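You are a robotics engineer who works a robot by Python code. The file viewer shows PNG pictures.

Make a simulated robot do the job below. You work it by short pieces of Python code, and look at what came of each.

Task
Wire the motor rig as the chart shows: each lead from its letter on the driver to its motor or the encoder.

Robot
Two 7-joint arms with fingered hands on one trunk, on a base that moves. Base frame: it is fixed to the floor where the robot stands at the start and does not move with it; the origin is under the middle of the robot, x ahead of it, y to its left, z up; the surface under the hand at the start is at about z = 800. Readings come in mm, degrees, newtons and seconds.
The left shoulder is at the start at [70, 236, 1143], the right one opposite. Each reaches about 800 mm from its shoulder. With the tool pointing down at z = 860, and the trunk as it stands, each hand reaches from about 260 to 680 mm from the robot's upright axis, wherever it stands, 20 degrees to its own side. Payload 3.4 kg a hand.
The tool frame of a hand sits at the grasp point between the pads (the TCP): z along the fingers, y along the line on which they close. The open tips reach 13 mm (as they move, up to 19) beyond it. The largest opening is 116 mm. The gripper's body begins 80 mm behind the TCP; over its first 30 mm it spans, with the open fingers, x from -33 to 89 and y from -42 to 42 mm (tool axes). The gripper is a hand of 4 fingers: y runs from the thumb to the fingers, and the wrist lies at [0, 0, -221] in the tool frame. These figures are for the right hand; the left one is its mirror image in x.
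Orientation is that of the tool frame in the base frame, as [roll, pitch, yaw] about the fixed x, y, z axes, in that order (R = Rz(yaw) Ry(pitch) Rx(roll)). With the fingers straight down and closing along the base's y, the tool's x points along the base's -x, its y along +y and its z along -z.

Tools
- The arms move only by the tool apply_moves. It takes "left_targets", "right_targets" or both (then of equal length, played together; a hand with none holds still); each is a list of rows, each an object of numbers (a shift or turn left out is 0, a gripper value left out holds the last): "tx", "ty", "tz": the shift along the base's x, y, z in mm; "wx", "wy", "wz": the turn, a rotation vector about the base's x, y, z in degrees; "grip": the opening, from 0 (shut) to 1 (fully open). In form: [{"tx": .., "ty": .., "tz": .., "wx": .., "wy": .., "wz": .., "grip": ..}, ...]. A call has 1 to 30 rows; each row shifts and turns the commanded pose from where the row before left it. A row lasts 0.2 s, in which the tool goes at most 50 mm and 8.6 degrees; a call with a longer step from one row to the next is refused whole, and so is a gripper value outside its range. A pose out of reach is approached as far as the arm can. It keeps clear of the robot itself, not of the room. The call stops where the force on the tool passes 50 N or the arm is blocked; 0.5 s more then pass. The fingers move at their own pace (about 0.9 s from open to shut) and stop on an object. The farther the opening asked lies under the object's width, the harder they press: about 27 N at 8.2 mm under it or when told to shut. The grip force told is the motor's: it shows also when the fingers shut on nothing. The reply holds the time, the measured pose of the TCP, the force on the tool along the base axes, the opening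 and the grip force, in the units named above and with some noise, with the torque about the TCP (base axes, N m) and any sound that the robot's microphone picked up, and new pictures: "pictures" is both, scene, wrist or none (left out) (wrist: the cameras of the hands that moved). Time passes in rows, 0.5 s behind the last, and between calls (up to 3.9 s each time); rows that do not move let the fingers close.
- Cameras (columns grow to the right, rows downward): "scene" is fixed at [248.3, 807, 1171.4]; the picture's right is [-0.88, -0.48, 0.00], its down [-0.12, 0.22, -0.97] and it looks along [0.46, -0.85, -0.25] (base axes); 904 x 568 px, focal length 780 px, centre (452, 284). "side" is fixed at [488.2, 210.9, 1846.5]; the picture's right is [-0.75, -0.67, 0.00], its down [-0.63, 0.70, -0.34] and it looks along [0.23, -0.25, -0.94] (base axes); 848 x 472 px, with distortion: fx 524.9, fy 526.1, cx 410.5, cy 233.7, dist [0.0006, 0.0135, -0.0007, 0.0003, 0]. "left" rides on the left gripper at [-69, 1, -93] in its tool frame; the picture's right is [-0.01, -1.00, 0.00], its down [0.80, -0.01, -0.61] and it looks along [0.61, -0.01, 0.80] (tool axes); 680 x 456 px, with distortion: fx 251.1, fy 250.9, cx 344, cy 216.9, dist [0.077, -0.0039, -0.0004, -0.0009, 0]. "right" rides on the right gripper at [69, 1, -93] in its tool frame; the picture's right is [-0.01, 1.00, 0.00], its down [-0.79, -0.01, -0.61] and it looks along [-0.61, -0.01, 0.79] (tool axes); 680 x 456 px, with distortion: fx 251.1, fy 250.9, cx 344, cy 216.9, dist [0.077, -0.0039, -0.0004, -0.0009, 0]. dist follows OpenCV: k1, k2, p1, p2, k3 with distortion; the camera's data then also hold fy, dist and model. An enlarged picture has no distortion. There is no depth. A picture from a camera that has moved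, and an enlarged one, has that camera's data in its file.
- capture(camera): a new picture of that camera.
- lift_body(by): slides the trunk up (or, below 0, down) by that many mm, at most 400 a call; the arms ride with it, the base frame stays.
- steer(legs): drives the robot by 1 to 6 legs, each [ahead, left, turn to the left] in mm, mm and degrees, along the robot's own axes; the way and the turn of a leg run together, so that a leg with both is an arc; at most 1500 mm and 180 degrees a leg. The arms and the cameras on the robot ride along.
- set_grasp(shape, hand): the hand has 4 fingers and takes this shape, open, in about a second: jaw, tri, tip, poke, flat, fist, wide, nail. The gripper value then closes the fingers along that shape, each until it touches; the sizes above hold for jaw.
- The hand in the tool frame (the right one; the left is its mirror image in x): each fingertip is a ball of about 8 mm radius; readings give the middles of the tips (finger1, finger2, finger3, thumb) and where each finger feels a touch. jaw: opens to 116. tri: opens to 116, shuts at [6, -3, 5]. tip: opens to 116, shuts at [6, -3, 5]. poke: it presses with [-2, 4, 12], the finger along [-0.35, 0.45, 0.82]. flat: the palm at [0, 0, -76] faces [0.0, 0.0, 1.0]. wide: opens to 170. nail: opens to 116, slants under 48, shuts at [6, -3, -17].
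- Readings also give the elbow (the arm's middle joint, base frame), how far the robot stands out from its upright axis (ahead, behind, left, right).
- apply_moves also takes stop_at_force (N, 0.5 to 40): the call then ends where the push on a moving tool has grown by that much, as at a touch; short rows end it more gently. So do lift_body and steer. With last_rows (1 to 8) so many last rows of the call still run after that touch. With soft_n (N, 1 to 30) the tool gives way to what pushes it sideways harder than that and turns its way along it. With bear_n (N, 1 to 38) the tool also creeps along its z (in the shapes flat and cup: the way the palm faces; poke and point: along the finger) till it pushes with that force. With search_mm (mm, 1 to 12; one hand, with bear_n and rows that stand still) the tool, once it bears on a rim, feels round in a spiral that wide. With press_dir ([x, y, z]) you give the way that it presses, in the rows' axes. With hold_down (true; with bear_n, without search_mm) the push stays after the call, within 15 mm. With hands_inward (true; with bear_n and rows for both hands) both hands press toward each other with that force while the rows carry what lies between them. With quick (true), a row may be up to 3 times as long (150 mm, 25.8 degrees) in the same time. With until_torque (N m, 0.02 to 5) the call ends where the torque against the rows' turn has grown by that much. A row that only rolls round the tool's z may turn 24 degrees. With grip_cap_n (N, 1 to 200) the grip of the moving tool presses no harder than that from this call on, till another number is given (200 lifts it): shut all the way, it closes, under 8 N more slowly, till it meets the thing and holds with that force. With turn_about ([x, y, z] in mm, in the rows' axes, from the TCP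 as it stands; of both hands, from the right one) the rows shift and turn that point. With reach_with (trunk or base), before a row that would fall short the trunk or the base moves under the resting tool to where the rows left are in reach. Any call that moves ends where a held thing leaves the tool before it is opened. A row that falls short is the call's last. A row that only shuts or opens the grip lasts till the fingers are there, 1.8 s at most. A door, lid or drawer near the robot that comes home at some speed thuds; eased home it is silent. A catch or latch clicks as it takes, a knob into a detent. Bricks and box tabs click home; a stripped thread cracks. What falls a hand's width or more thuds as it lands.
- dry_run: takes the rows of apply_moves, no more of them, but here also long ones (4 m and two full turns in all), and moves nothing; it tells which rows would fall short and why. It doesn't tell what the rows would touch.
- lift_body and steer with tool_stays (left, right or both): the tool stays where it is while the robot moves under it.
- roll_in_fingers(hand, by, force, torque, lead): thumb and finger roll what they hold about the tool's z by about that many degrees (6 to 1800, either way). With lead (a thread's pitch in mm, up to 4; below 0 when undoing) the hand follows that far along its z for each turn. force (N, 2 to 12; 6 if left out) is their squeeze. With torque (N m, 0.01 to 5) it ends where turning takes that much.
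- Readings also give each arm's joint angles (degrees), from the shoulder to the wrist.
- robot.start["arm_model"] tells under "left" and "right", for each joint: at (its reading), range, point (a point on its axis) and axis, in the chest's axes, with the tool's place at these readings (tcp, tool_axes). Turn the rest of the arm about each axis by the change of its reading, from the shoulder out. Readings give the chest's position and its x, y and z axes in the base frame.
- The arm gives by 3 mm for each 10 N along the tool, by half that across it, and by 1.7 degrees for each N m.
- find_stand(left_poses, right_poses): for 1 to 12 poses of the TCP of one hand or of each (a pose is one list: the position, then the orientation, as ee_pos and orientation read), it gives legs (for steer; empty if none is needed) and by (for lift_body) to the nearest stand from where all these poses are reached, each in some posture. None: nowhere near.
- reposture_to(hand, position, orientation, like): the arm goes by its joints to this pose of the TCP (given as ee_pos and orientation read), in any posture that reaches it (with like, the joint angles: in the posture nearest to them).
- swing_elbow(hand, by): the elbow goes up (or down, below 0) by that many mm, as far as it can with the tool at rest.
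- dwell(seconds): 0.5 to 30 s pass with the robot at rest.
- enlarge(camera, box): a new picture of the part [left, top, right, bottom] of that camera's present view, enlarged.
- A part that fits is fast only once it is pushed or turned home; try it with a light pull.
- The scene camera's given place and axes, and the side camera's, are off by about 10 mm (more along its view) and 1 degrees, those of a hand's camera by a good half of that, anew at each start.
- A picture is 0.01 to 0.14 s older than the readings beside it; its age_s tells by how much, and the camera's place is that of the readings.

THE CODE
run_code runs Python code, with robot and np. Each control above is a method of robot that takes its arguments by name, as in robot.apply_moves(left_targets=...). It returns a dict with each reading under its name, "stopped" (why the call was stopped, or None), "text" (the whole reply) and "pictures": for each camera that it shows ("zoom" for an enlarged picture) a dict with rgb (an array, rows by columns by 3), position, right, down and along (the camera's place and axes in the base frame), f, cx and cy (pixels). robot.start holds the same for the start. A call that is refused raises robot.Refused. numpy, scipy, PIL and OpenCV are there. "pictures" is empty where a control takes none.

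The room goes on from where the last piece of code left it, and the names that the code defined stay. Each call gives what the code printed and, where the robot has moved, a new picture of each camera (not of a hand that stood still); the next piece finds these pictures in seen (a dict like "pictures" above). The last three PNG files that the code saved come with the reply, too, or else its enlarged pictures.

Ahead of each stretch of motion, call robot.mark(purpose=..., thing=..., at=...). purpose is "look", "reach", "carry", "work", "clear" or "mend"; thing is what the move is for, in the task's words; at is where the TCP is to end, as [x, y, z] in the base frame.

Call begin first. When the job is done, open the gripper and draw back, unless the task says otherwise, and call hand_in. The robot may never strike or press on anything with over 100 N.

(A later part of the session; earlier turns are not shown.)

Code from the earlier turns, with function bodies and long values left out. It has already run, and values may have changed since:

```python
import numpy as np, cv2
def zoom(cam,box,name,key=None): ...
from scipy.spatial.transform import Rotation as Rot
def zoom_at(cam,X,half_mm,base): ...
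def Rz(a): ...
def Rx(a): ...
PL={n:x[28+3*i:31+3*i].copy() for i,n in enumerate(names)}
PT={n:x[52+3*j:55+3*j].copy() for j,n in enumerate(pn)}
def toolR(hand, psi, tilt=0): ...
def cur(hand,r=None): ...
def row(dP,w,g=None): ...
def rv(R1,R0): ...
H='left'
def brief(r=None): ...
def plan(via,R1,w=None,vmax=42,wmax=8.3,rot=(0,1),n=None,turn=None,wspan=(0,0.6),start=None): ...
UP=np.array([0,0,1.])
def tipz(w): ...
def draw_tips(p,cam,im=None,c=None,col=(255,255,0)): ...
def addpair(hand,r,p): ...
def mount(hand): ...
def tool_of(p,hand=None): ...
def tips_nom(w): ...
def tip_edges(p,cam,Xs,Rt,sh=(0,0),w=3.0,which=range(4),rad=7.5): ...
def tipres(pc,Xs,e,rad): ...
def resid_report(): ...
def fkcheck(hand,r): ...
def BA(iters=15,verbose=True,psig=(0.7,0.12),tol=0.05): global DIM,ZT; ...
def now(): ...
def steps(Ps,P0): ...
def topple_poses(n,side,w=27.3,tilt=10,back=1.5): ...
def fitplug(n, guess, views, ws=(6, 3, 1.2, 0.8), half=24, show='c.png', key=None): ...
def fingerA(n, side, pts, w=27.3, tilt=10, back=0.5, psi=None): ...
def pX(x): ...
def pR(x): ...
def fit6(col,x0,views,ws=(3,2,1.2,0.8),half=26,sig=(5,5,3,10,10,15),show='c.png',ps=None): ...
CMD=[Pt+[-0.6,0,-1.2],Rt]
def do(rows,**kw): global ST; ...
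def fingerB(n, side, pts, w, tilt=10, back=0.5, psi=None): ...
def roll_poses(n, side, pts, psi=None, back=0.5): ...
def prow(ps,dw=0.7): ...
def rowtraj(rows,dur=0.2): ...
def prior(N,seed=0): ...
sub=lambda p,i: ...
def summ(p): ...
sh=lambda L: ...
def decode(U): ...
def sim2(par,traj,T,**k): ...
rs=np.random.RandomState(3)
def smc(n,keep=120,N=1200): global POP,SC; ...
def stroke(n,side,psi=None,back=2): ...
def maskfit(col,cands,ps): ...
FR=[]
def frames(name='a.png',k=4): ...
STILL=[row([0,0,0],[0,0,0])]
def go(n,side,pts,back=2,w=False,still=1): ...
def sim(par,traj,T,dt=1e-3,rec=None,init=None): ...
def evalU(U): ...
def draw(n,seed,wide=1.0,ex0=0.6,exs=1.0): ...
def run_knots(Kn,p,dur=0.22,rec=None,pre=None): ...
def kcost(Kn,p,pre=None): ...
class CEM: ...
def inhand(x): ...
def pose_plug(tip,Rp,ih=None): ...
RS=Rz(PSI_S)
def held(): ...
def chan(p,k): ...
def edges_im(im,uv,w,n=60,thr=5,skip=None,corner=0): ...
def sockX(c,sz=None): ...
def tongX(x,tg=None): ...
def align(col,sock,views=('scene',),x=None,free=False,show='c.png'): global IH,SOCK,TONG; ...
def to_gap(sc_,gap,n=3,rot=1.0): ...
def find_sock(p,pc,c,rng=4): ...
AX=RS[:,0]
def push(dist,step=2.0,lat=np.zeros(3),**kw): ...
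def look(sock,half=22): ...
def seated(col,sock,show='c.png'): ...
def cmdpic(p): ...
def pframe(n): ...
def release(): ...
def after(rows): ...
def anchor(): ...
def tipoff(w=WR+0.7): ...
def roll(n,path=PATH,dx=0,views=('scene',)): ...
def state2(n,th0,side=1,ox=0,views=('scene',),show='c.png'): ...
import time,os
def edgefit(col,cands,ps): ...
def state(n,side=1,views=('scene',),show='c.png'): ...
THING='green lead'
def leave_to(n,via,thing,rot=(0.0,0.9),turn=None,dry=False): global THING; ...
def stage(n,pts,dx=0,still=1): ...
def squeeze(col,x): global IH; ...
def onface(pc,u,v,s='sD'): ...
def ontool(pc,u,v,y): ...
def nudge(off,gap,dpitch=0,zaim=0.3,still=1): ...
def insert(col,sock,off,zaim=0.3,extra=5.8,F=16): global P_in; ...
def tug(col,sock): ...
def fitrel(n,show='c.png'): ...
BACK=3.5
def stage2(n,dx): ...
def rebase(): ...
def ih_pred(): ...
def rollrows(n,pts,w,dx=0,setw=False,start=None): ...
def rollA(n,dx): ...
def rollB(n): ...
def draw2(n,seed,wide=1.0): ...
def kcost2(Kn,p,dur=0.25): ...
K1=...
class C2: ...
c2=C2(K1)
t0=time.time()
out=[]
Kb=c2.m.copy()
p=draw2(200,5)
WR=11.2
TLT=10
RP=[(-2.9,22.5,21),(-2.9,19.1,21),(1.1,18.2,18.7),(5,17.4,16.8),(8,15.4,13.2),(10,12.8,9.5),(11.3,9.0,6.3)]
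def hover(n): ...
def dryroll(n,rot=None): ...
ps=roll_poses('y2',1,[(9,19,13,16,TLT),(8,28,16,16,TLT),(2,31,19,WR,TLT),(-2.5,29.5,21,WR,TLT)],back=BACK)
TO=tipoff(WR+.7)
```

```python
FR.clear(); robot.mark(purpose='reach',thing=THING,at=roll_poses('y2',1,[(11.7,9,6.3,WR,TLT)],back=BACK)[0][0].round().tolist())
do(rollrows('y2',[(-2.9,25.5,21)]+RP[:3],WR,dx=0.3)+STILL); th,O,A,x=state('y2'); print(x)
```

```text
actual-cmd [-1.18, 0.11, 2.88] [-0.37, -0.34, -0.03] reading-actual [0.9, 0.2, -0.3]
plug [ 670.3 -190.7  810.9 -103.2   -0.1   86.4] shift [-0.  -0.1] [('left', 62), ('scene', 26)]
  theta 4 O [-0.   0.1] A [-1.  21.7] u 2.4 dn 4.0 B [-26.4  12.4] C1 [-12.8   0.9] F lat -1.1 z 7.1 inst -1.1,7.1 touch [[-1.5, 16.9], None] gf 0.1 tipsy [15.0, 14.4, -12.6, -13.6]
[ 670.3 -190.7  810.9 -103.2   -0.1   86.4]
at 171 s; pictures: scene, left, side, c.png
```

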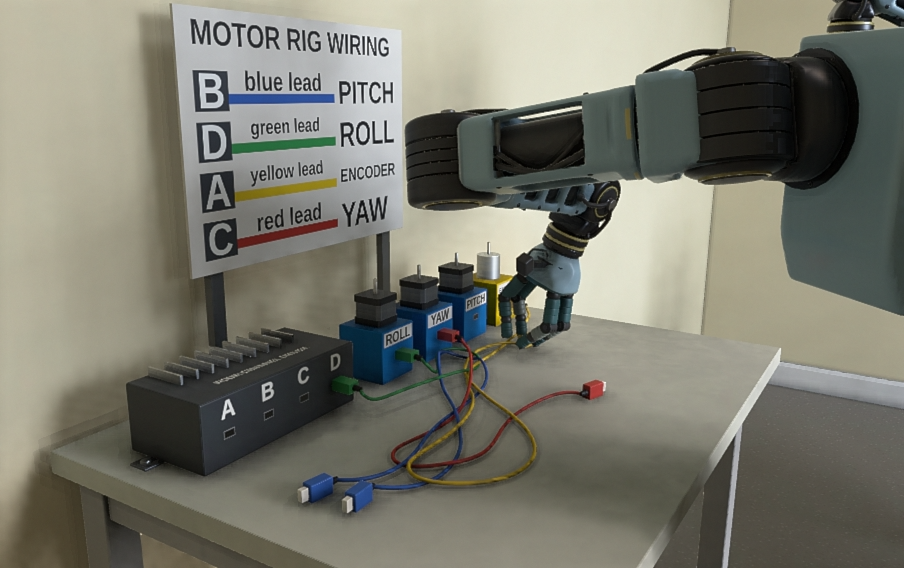

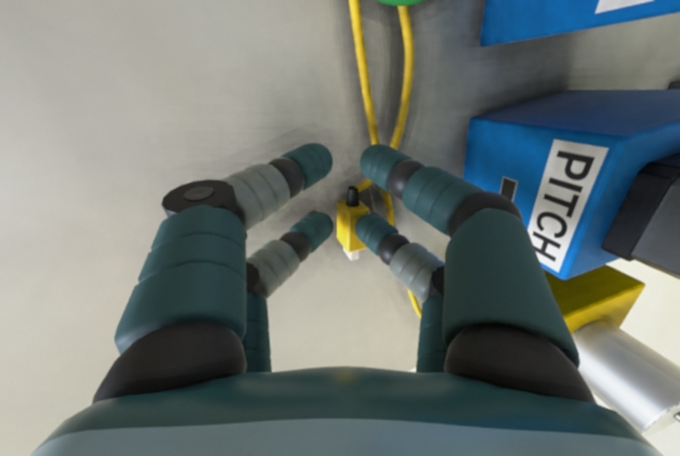

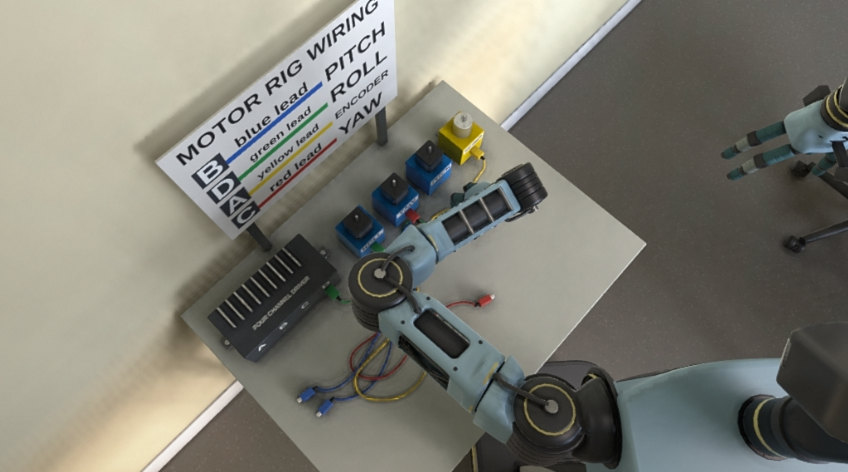

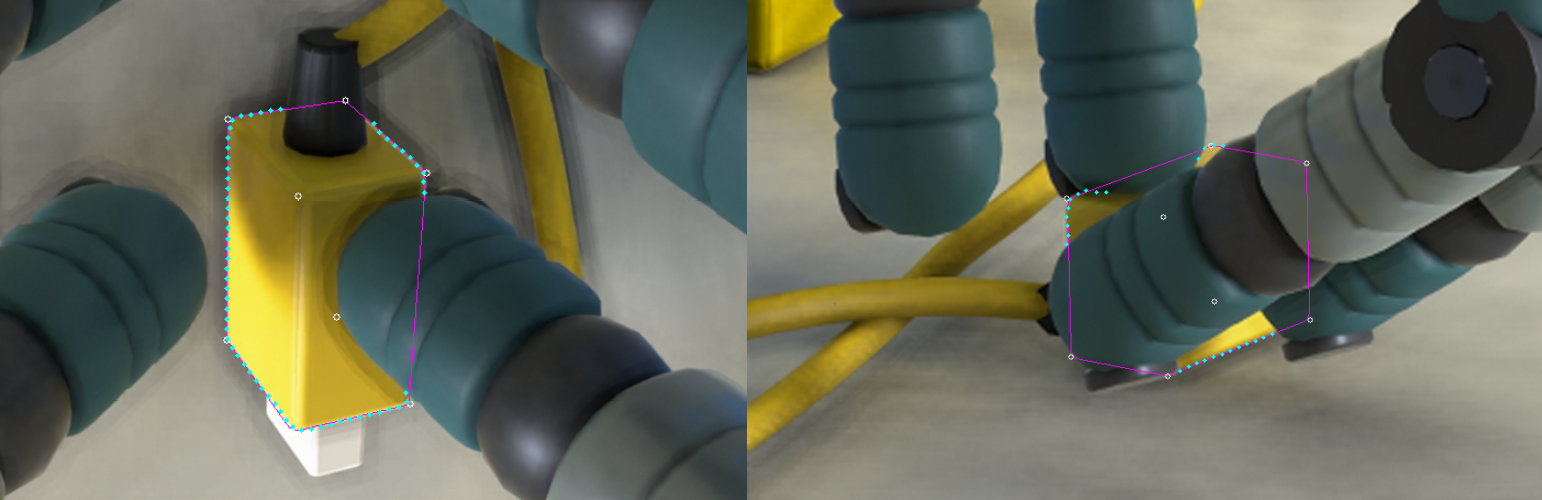

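```python
do(rollrows('y2',[(3.2,18.7,17.8),(5.3,18.1,16.8),(7,17,15.2)],WR,dx=0.3)+STILL); th,O,A,x=state('y2'); print(x)
```

```text
actual-cmd [0.56, -0.93, 1.86] [-0.35, 0.04, 0.22] reading-actual [0.3, 0.1, 0.0]
plug [ 672.3 -190.4  813.5 -108.4   -0.4   52.9] shift [0.6 0.2] [('left', 60), ('scene', 4)]
  theta 37 O [-4.1  1. ] A [10.8 19.3] u -0.8 dn 6.1 B [-18.9  11.9] C1 [-14.3   8.7] F lat 1.0 z 3.9 inst 1.0,3.9 touch [[7.1, 14.6], [-13.4, 7.8]] gf 0.0 tipsy [15.0, 14.4, -16.2, -13.6]
[ 672.3 -190.4  813.5 -108.4   -0.4   52.9]
at 172 s; pictures: scene, left, side, c.png
```

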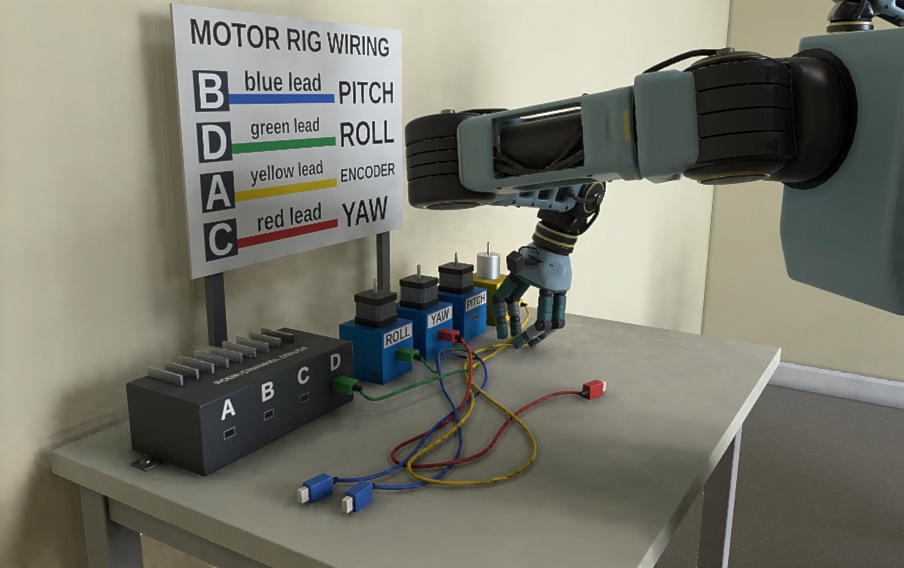

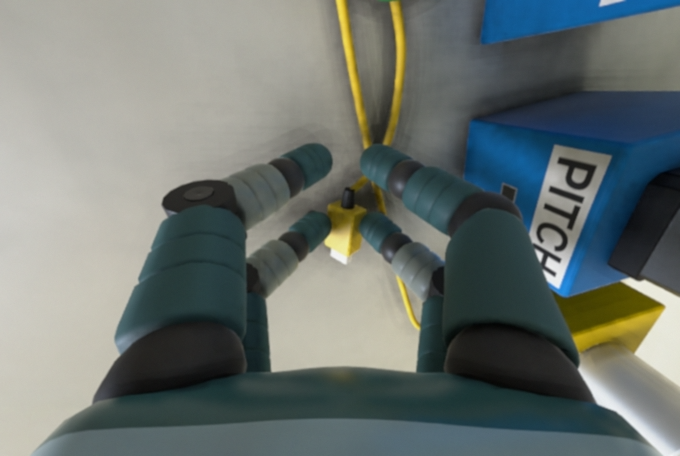

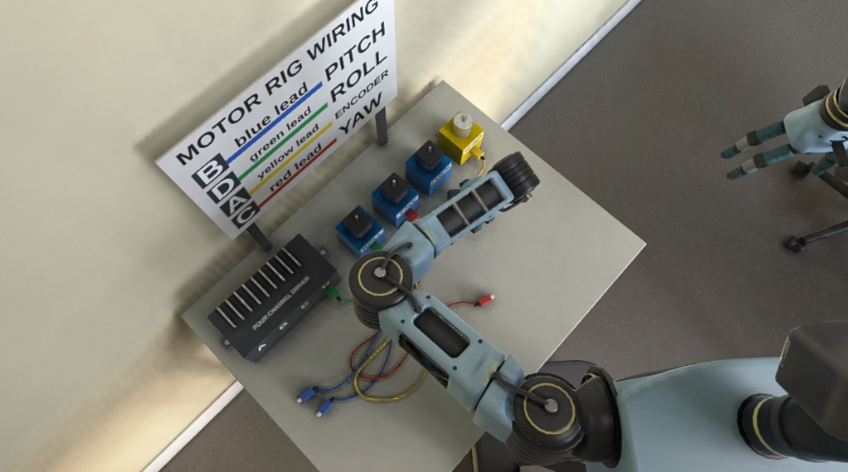

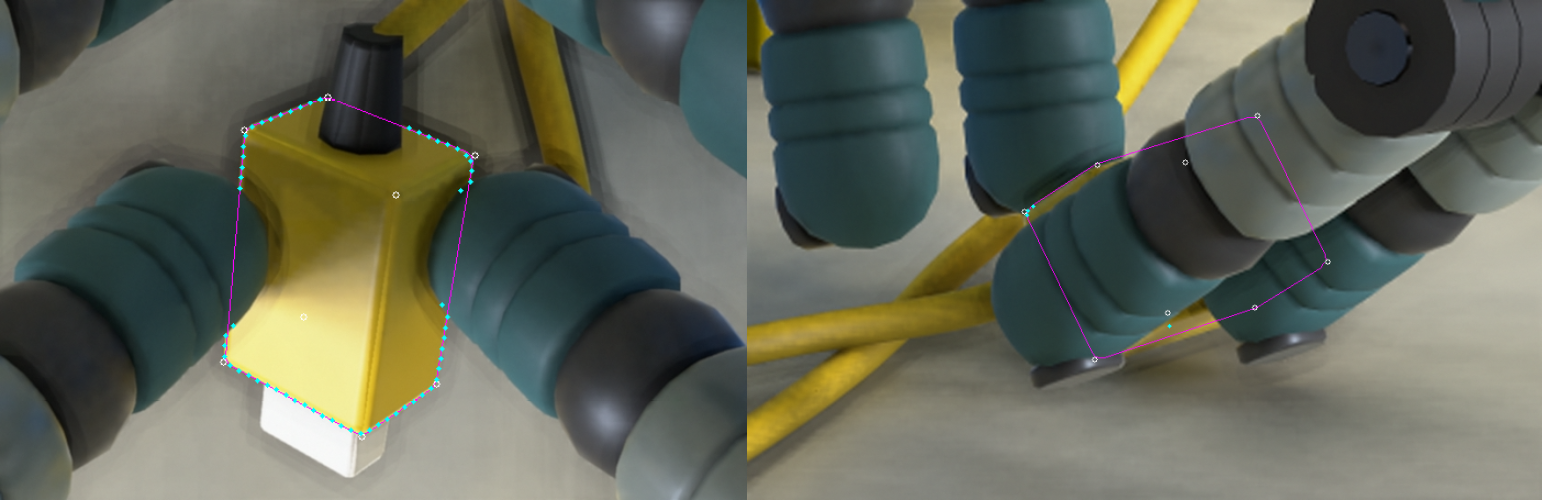

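```python
ps=roll_poses('y2',1,[(9.5,16,10,20,TLT),(9,12.5,4,20,TLT),(8.5,10.5,0,20,TLT)],back=1.5)
robot.mark(purpose='mend',thing=THING,at=ps[-1][0].round().tolist())
do(prow(ps)+STILL); th,O,A,x=state('y2'); print(x)
```

```text
actual-cmd [0.31, -1.44, 0.77] [-0.11, 0.01, 0.39] reading-actual [0.1, 2.2, -1.0]
plug [ 666.4 -190.   812.8 -118.8   11.8   18.8] shift [0.2 0.1] [('left', 83), ('scene', 23)]
  theta 71 O [-16.    2.4] A [ 8.9 12.8] u 1.9 dn 9.5 B [-28.4  10.9] C1 [-20.1  14.5] F lat -0.2 z 0.6 inst -0.2,0.6 touch [None, None] gf 0.0 tipsy [17.8, 19.2, -18.1, -18.3]
[ 666.4 -190.   812.8 -118.8   11.8   18.8]
at 174 s; pictures: scene, left, side, c.png
```

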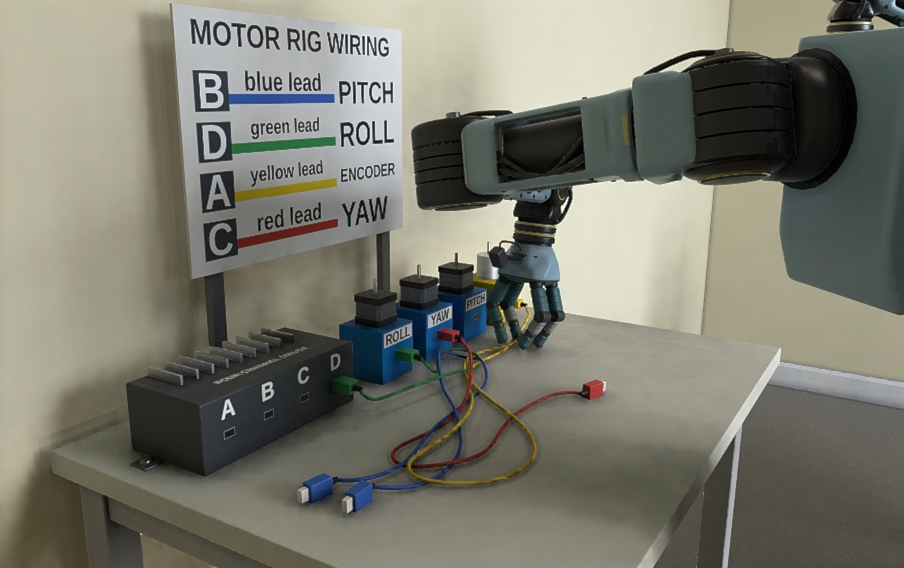

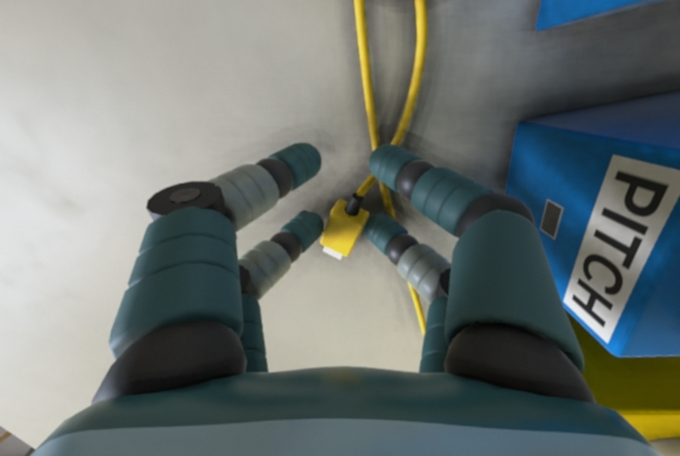

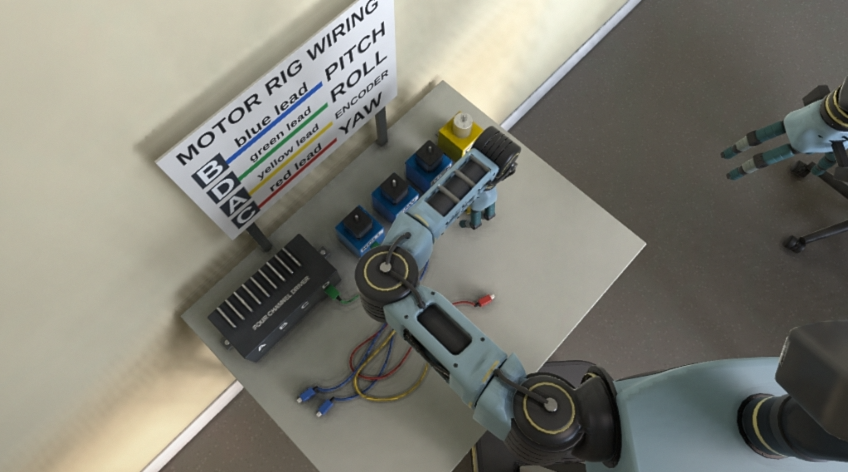

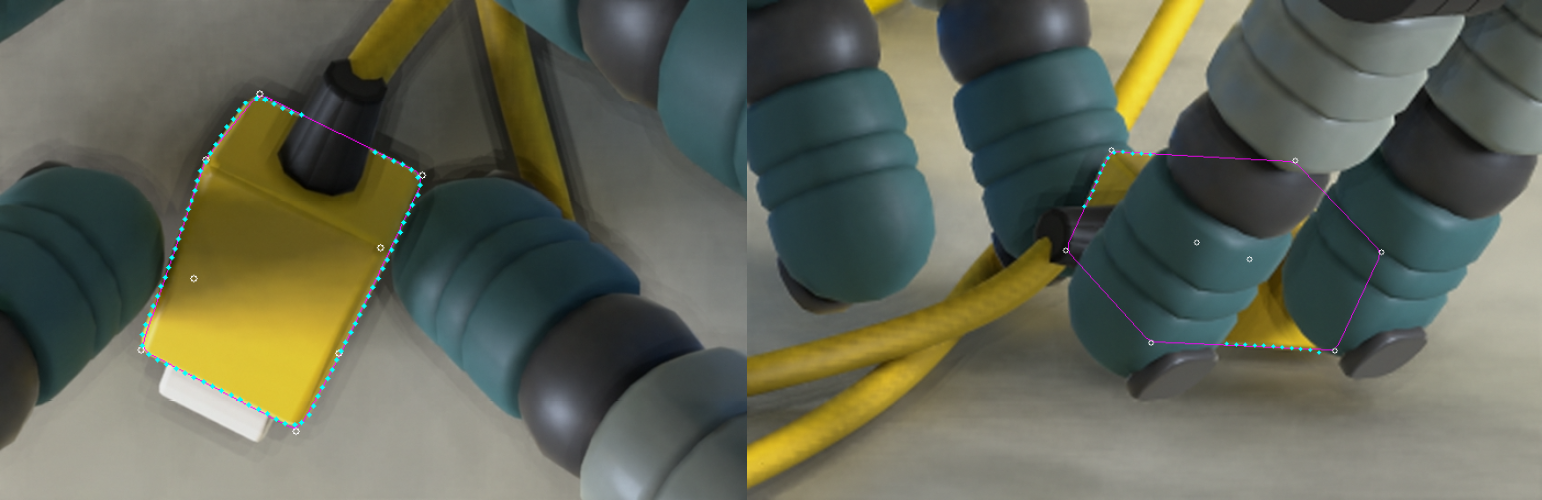

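```python
th,O,A,x=state('y2'); print(x); t_,Rh=inhand(x); print(t_,rv(Rh,np.diag([1,-1,-1.])))
```

```text
plug [ 666.4 -190.   812.8 -119.1   11.4   19.3] shift [0.2 0.1] [('left', 82), ('scene', 23)]
  theta 71 O [-15.9   2.3] A [ 8.8 12.8] u 1.8 dn 9.4 B [-28.5  11. ] C1 [-20.2  14.3] F lat -0.2 z 0.6 inst -0.2,0.6 touch [None, None] gf 0.0 tipsy [17.8, 19.2, -18.1, -18.3]
[ 666.4 -190.   812.8 -119.1   11.4   19.3]
[20.1  0.5  5. ] [22.2  1.3 16.2]
at 174 s; pictures: c.png
```

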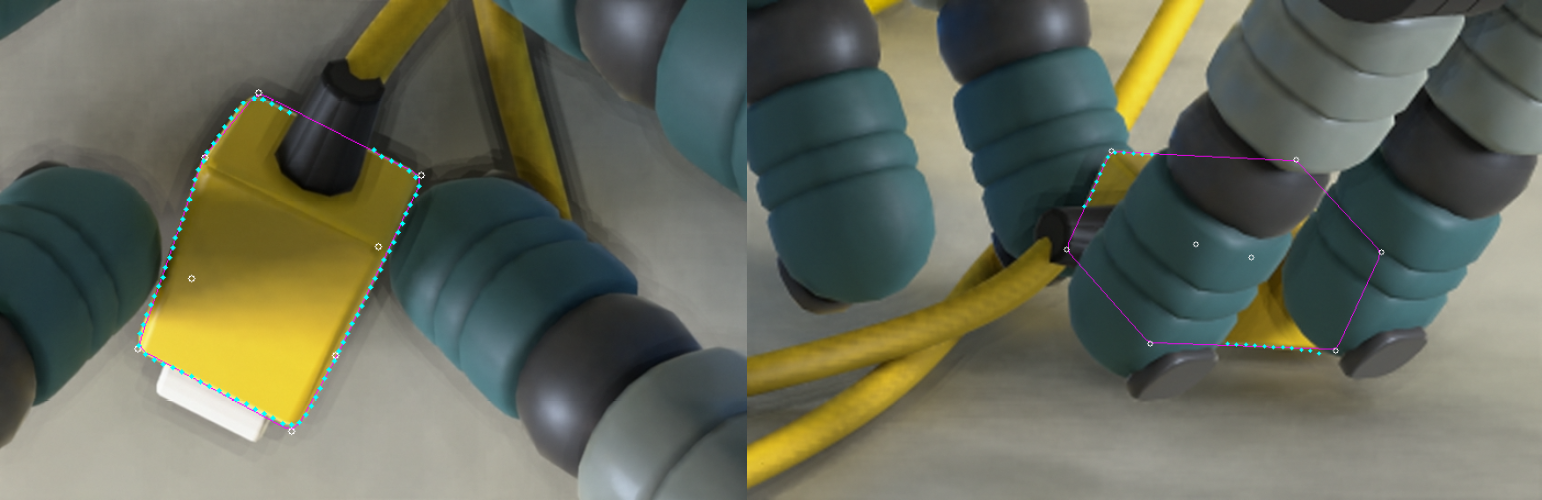

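```python
Pt,Rt=now(); ctr=x[:3]+(CMD[0]-Pt); ax=np.array([np.cos(np.radians(x[3])),np.sin(np.radians(x[3])),0])
R1=Rz(-117.5)@Rx(13)@Rz(117.5)@toolR(H,-117.5,12); w=rv(R1,CMD[1]); print(w)
rows=[]; P0,R0=CMD
for k,g in ((0.4,17.5),(0.75,None),(1.0,14.3)):
    Q=Rot.from_rotvec(np.radians(w*k)).as_matrix(); P=ctr+Q@(CMD[0]-ctr)-ax*1.8*k+UP*0.5*k; R=Q@CMD[1]
    rows.append(row(P-P0,rv(R,R0),None if g is None else g/116)); P0,R0=P,R
robot.mark(purpose='reach',thing=THING,at=P.round().tolist())
do(rows+STILL); th,O,A,x=state('y2'); print(x); t_,Rh=inhand(x); print(t_,rv(Rh,np.diag([1,-1,-1.])))
```

```text
[ -2.7 -12.9 -14.1]
actual-cmd [-0.33, 0.42, 0.48] [-0.24, -0.09, 0.15] reading-actual [0.6, -0.9, -0.8]
plug [ 667.8 -187.4  813.5 -118.9   11.1   30. ] shift [-0.1 -0.4] [('left', 57), ('scene', 5)]
  theta 60 O [-13.4   2. ] A [ 6.2 15.5] u 2.0 dn 6.2 B [-24.7   8. ] C1 [-19.8  13. ] F lat 0.9 z 0.9 inst 0.9,0.9 touch [[0.3, 13.7], [-21.9, 2.6]] gf 0.1 tipsy [12.9, 16.1, -16.6, -13.5]
[ 667.8 -187.4  813.5 -118.9   11.1   30. ]
[20.1 -0.9  4.7] [17.4  2.   3.8]
at 175 s; pictures: scene, left, side, c.png
```

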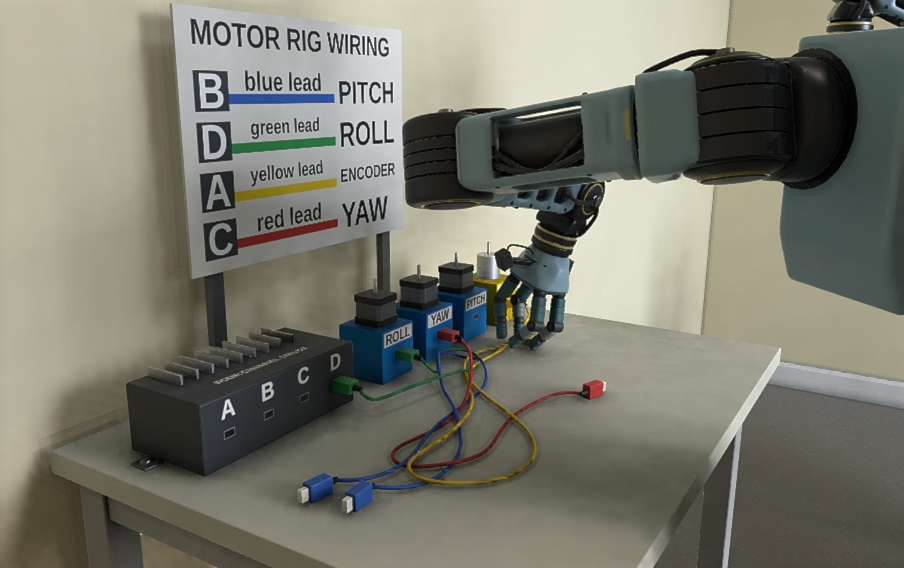

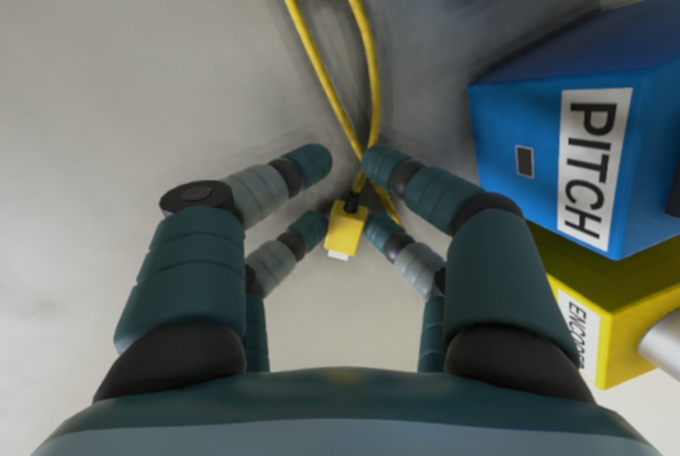

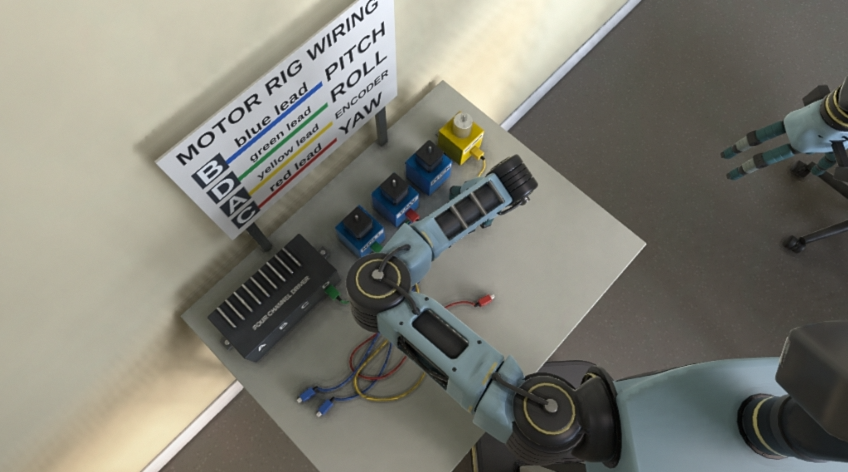

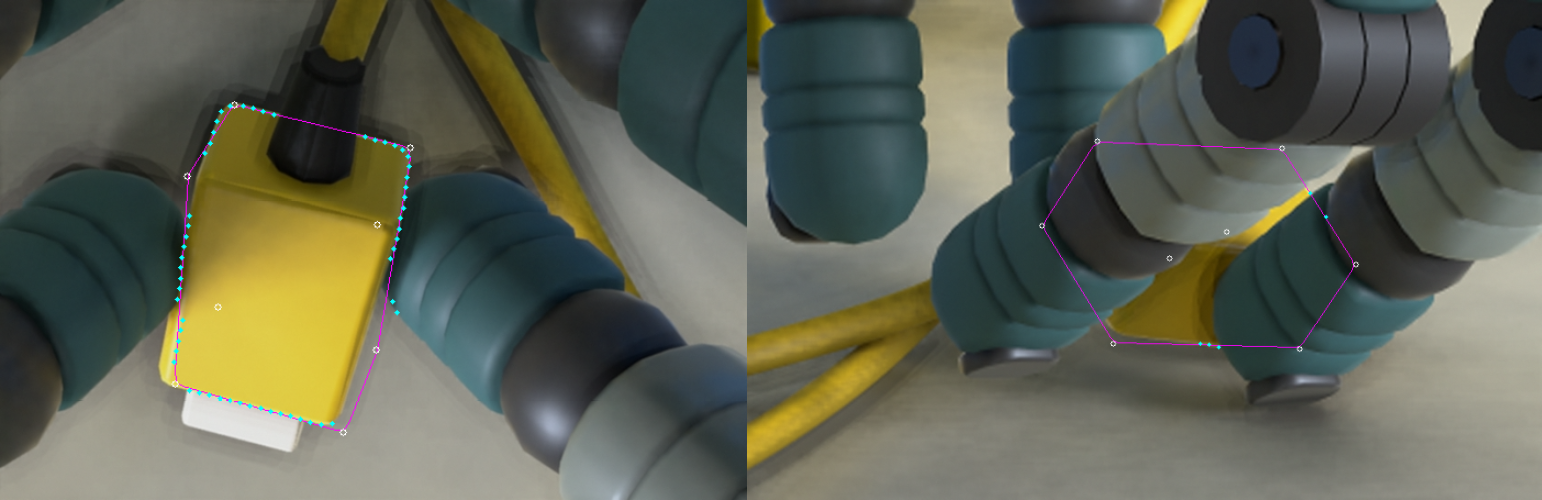

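```python
def refit(col,x0,views=('left','scene'),show='c.png',sig=(2,2,2,8,8,8)):
    ps=[(c,zoom_at(c,x0[:3],26,robot.capture(camera=c)['pictures'][c])) for c in views]; x=np.array(x0,float); r=np.random.RandomState(0)
    for s in (1,0.5,0.25):
        cands=[x]+[x+r.randn(6)*[1.2,1.2,0.8,7,5,8]*s for i in range(2500)]; x=edgefit(col,cands,ps)
    return fit6(col,x,None,ws=(1.2,0.9,0.6),ps=ps,show=show,sig=sig)
x=refit('yellow',x); t_,Rh=inhand(x); print(t_,rv(Rh,np.diag([1,-1,-1.])))
```

```text
plug [ 667.3 -186.   815.  -123.5   16.7   20.6] shift [0.4 1. ] [('left', 83), ('scene', 9)]
[18.7 -0.1  3.3] [ 9.3 -2.4  9.8]
at 175 s; pictures: c.png
```

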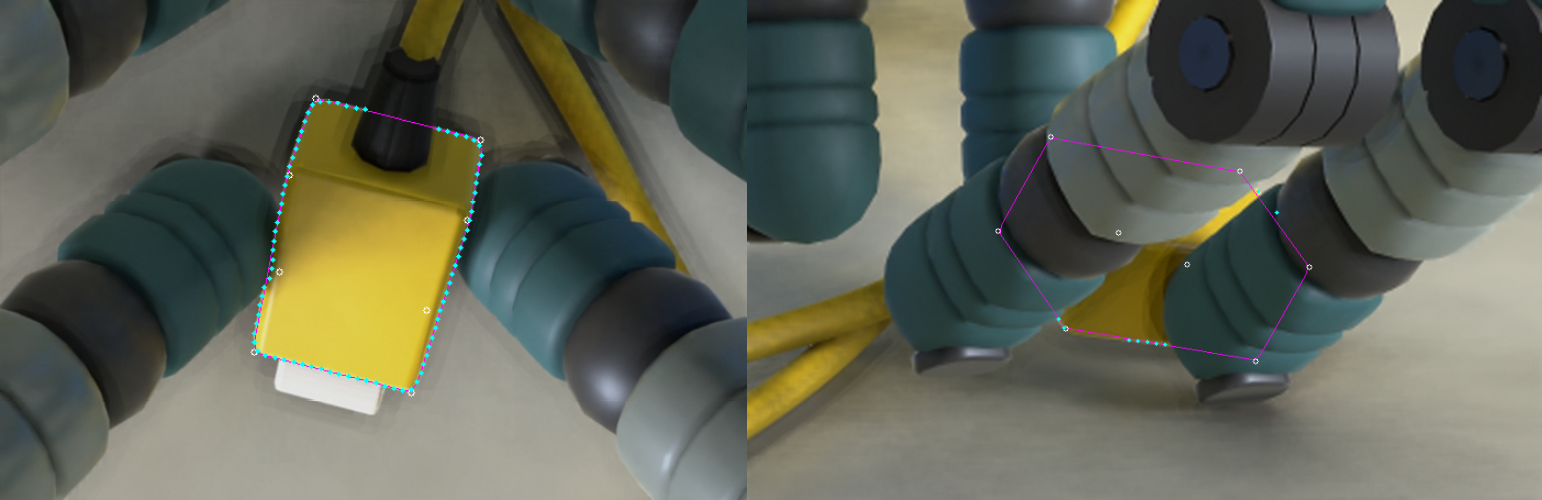

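```python
x=squeeze('yellow',x)
x=refit('yellow',x); IH=inhand(x); print(IH[0],rv(IH[1],np.diag([1,-1,-1.])))
a=zoom('scene',[290,310,620,520],'a.png')
```

```text
actual-cmd [0.34, -0.15, -0.4] [-0.06, -0.21, 0.21] reading-actual [-0.0, -0.0, -0.4]
t 176.5 stopped None | tcp [ 674.5 -170.1  820.5] ori [-166.6, 11.7, -114.5] | pinch [ 668.6 -187.3  812.8] w 3.5 gf 20.3 F [-0.1, -0.1, -0.2] M [-0.05, -0.02, 0.0]
  q [75.5, 52.2, -91.4, 105.9, -118.2, 88.2, 76.5] elbow [635.3, 111.8, 1091.2] tips [[-18.1, 6.7, 3.8], [19.8, 12.9, 3.7], [18.8, -14.6, 4.6], [-19.2, -4.1, 3.1]]
   ['left_mean force: [-0.16, 0.07, 1.28]', 'left_touch: [-, [18.9, 8.0, 3.4], [18.7, -10.4, 4.9], -]', "left joints allow a turn about the tool's z of: [250.0, -100.0]"]
plug [ 668.2 -187.4  814.3 -120.6   14.6   17.6] shift [0.6 0.6] [('left', 78), ('scene', 26)]
[19.3 -0.7  3. ] [ 5.5 -1.1  6.5]
plug [ 668.2 -187.4  814.2 -120.5   14.5   17.7] shift [0.6 0.6] [('left', 77), ('scene', 22)]
[19.4 -0.7  3. ] [ 5.6 -1.1  6.4]
at 177 s; pictures: scene, left, side, c.png, a.png
```

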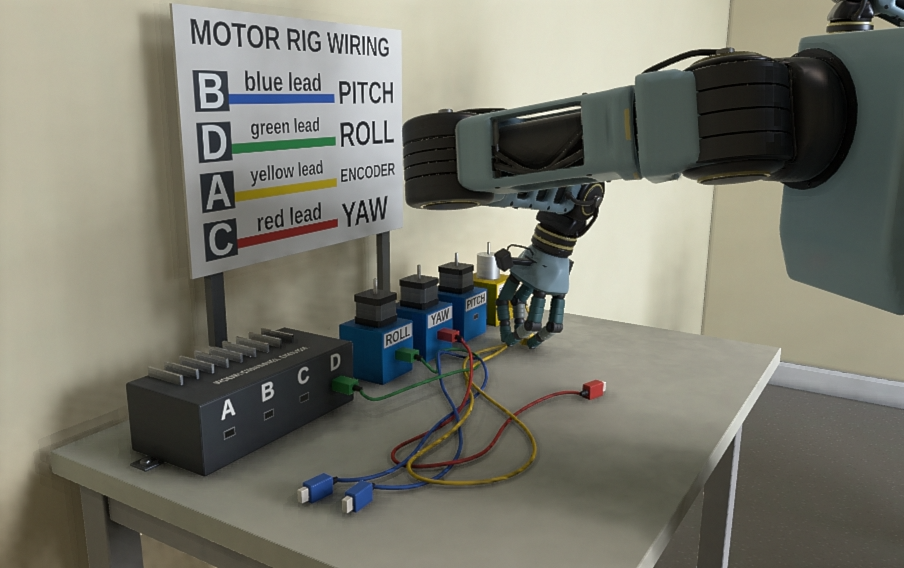

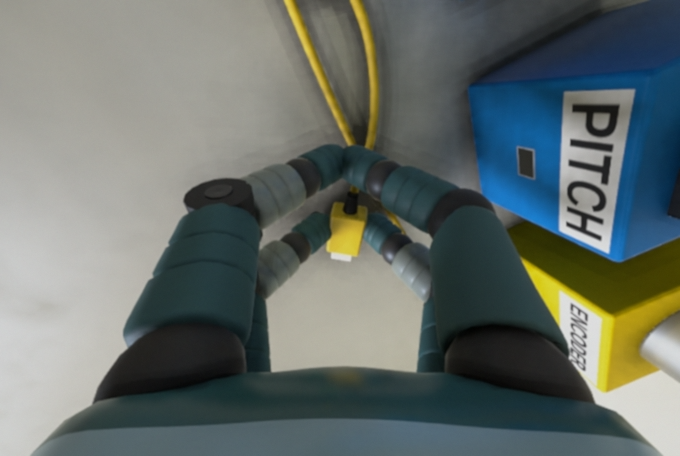

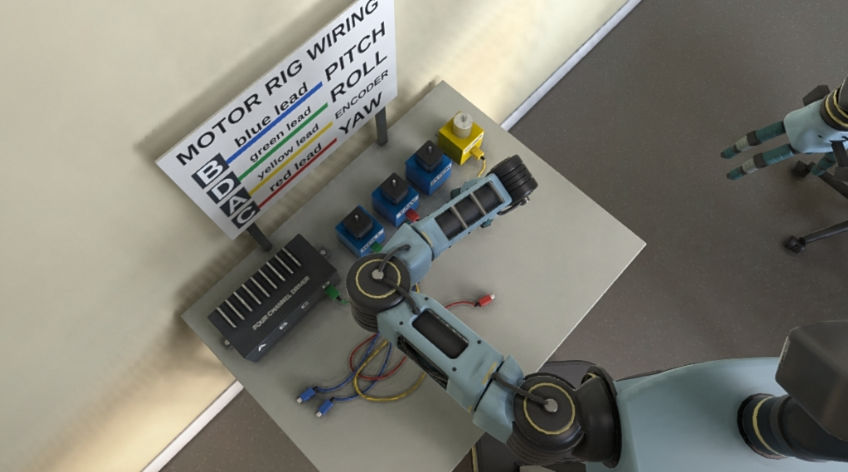

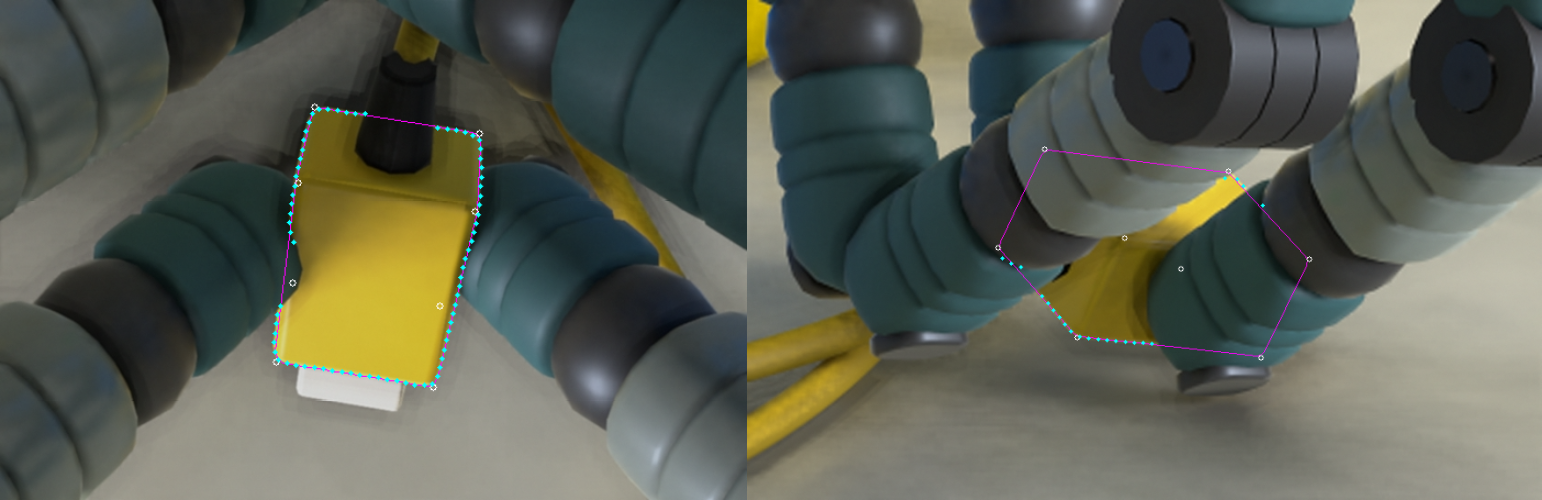

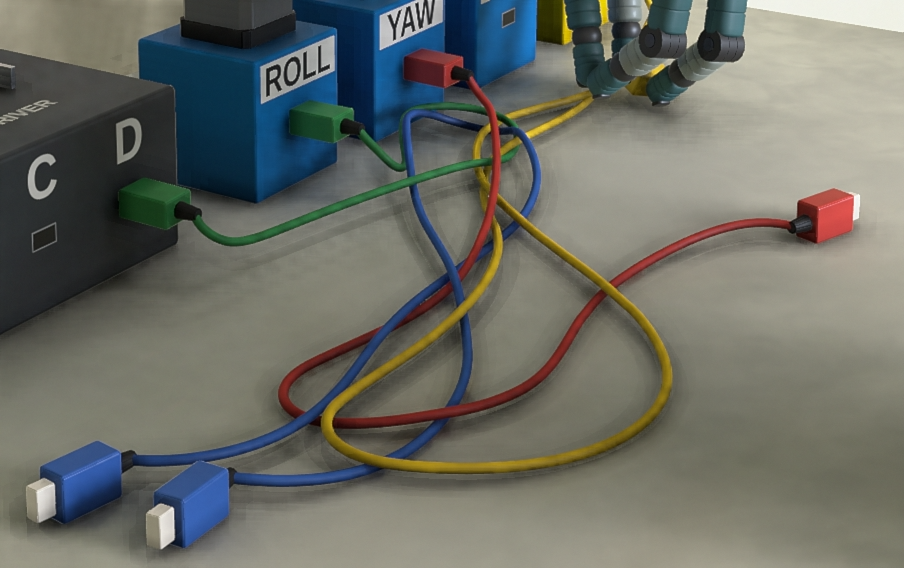

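```python
rebase()
IHp=(IH[0]+[0.5,0.4,0.7],Rot.from_rotvec(np.radians([3.5,1.0,4.5])).as_matrix()@np.diag([1,-1,-1.]))
PA,RA_=pose_plug(PT['sA']-AX*16,RS,IHp); P0=CMD[0].copy(); print(PA)
via=[P0+[-3,2,28],P0+[-30,45,72],[622,-10,905],[632,130,900],PA+[-48,-50,38],PA]
rowsA=plan(via,RA_,start=CMD,rot=(0.06,0.62),vmax=40); print(len(rowsA)); d=robot.dry_run(left_targets=rowsA); print(d['text'][:400])
ys=[after(rowsA[:k+1])[0].round() for k in range(len(rowsA))]; print(ys)
k1=[i for i,p_ in enumerate(ys) if p_[1]>60][0]+1
if d['text'].startswith('every'):
    robot.mark(purpose='carry',thing=THING,at=PA.round().tolist()); do(rowsA[:k1]); brief()
    a=zoom('scene',[290,300,620,510],'a.png')
```

```text
[720.6 298.2 839.5]
29
every row is in reach
left fingertips at the last pose, as now bent (base frame): [[701.0, 292.0, 836.0], [740.0, 286.0, 836.0], [739.0, 313.0, 833.0], [701.0, 302.0, 837.0]]
[array([ 674., -170.,  823.]), array([ 674., -170.,  829.]), array([ 672., -168.,  839.]), array([ 668., -163.,  851.]), array([ 661., -152.,  865.]), array([ 653., -137.,  879.]), array([ 645., -117.,  889.]), array([639., -95., 895.]), array([634., -72., 898.]), array([630., -49., 901.]), array([627., -25., 902.]), array([626.,  -1., 903.]), array([625.,  22., 903.]), array([626.,  46., 903.]), array([628.,  70., 902.]), array([630.,  93., 901.]), array([634., 117., 899.]), array([638., 140., 896.]), array([644., 163., 893.]), array([651., 185., 890.]), array([659., 207., 885.]), array([668., 228., 879.]), array([678., 248., 872.]), array([690., 265., 863.]), array([701., 277., 855.]), array([709., 287., 848.]), array([716., 293., 843.]), array([719., 297., 840.]), array([721., 298., 839.])]
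actual-cmd [0.84, 1.77, -0.16] [-0.38, -0.21, -0.21] reading-actual [1.6, -1.0, -0.5]
t 180.1 stopped None | tcp [630.2  70.5 901.5] ori [179.5, -0.3, -16.0] | pinch [649.   66.  897.4] w 3.5 gf 20.2 F [0.3, -0.4, -0.2] M [0.03, -0.02, -0.02]
  q [76.4, 113.6, -82.5, 137.2, -90.0, 82.0, 143.7] elbow [494.7, 345.9, 1164.5] tips [[-18.1, 6.7, 3.8], [19.8, 12.9, 3.7], [18.8, -14.6, 4.6], [-19.2, -4.1, 3.1]]
   ['left_touch: [-, [18.8, 7.4, 3.9], [18.5, -10.3, 4.8], -]', "left joints allow a turn about the tool's z of: [310.0, -20.0]"]
at 180 s; pictures: scene, left, side, a.png
```

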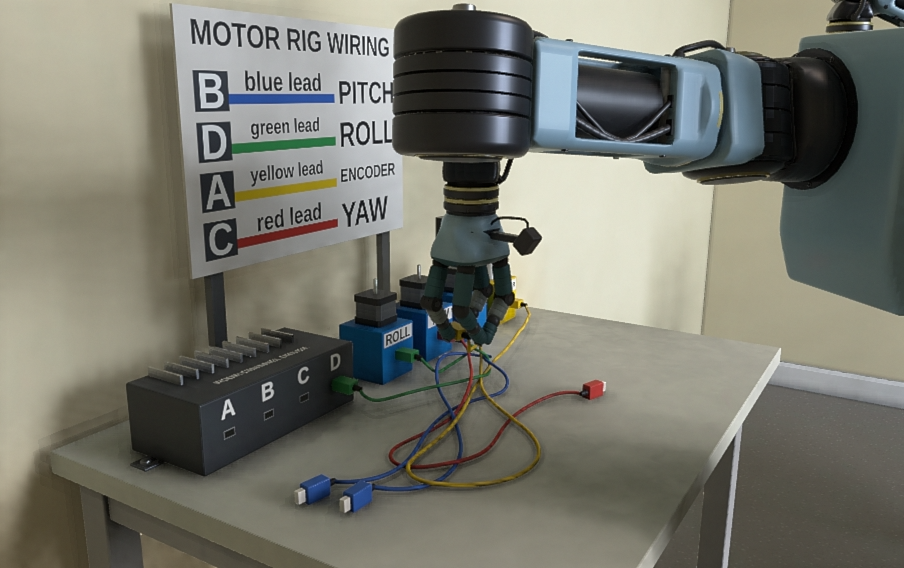

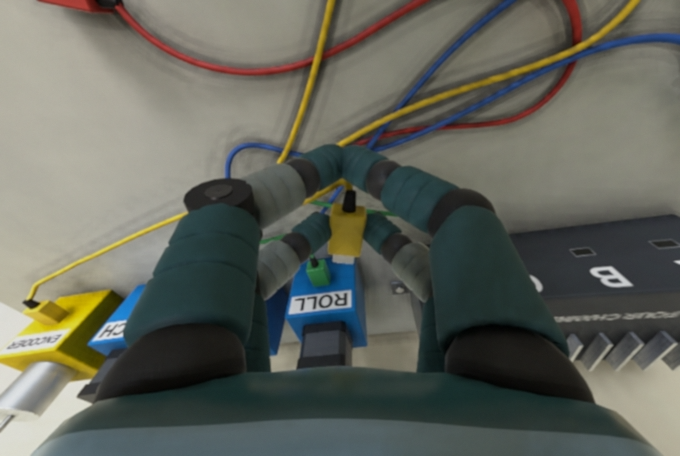

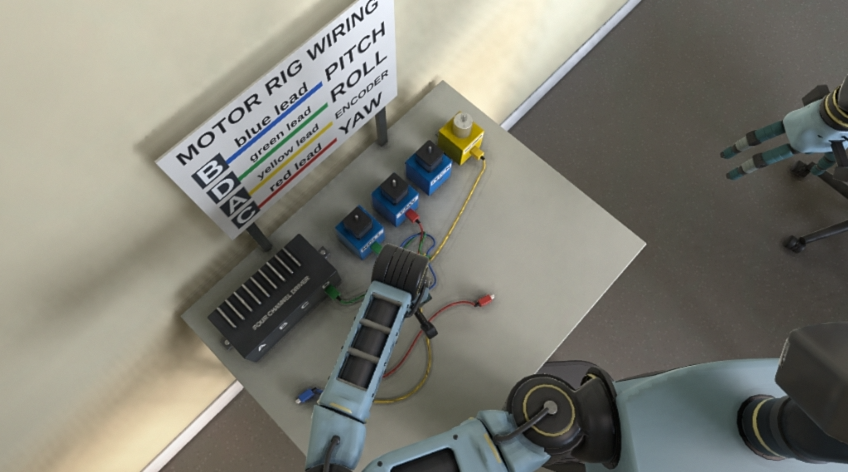

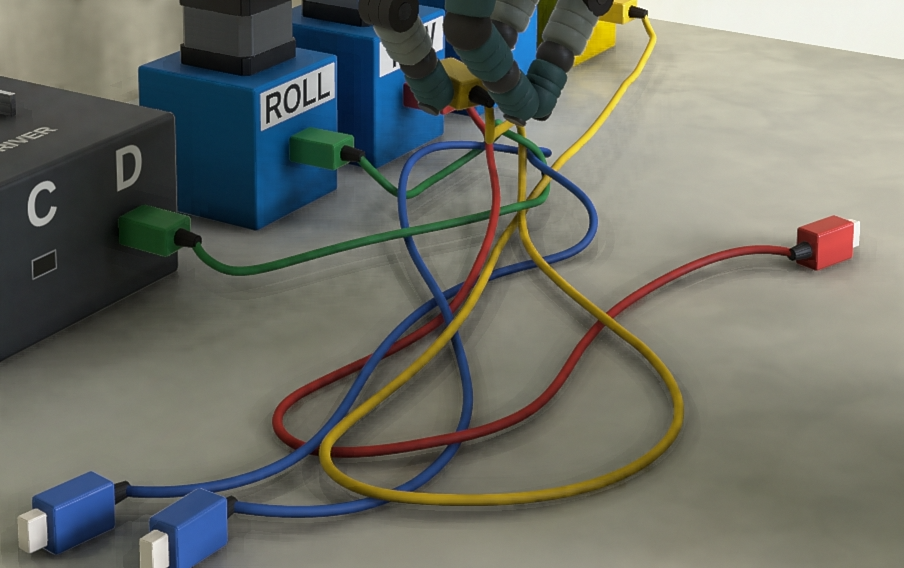

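```python
do(rowsA[k1:k1+7],stop_at_force=6); brief()
a=zoom('scene',[290,300,620,510],'a.png')
```

```text
actual-cmd [-1.87, 0.66, 0.94] [0.05, 0.05, -0.24] reading-actual [0.0, -1.2, -0.8]
t 187.6 stopped None | tcp [665.9 227.5 879.5] ori [176.6, 1.2, 1.1] | pinch [685.1 228.5 874.9] w 3.5 gf 19.2 F [-0.6, -0.6, -0.8] M [-0.01, 0.04, 0.01]
  q [78.6, 133.9, -92.7, 121.0, -85.2, 75.6, 122.9] elbow [406.7, 377.4, 1170.8] tips [[-18.1, 6.7, 3.8], [19.8, 12.9, 3.7], [18.8, -14.6, 4.6], [-19.2, -4.1, 3.1]]
   ['left_touch: [-, [19.3, 7.9, 3.9], [17.9, -10.0, 5.1], -]', "left joints allow a turn about the tool's z of: [290.0, -50.0]"]
at 188 s; pictures: scene, left, side, a.png
```

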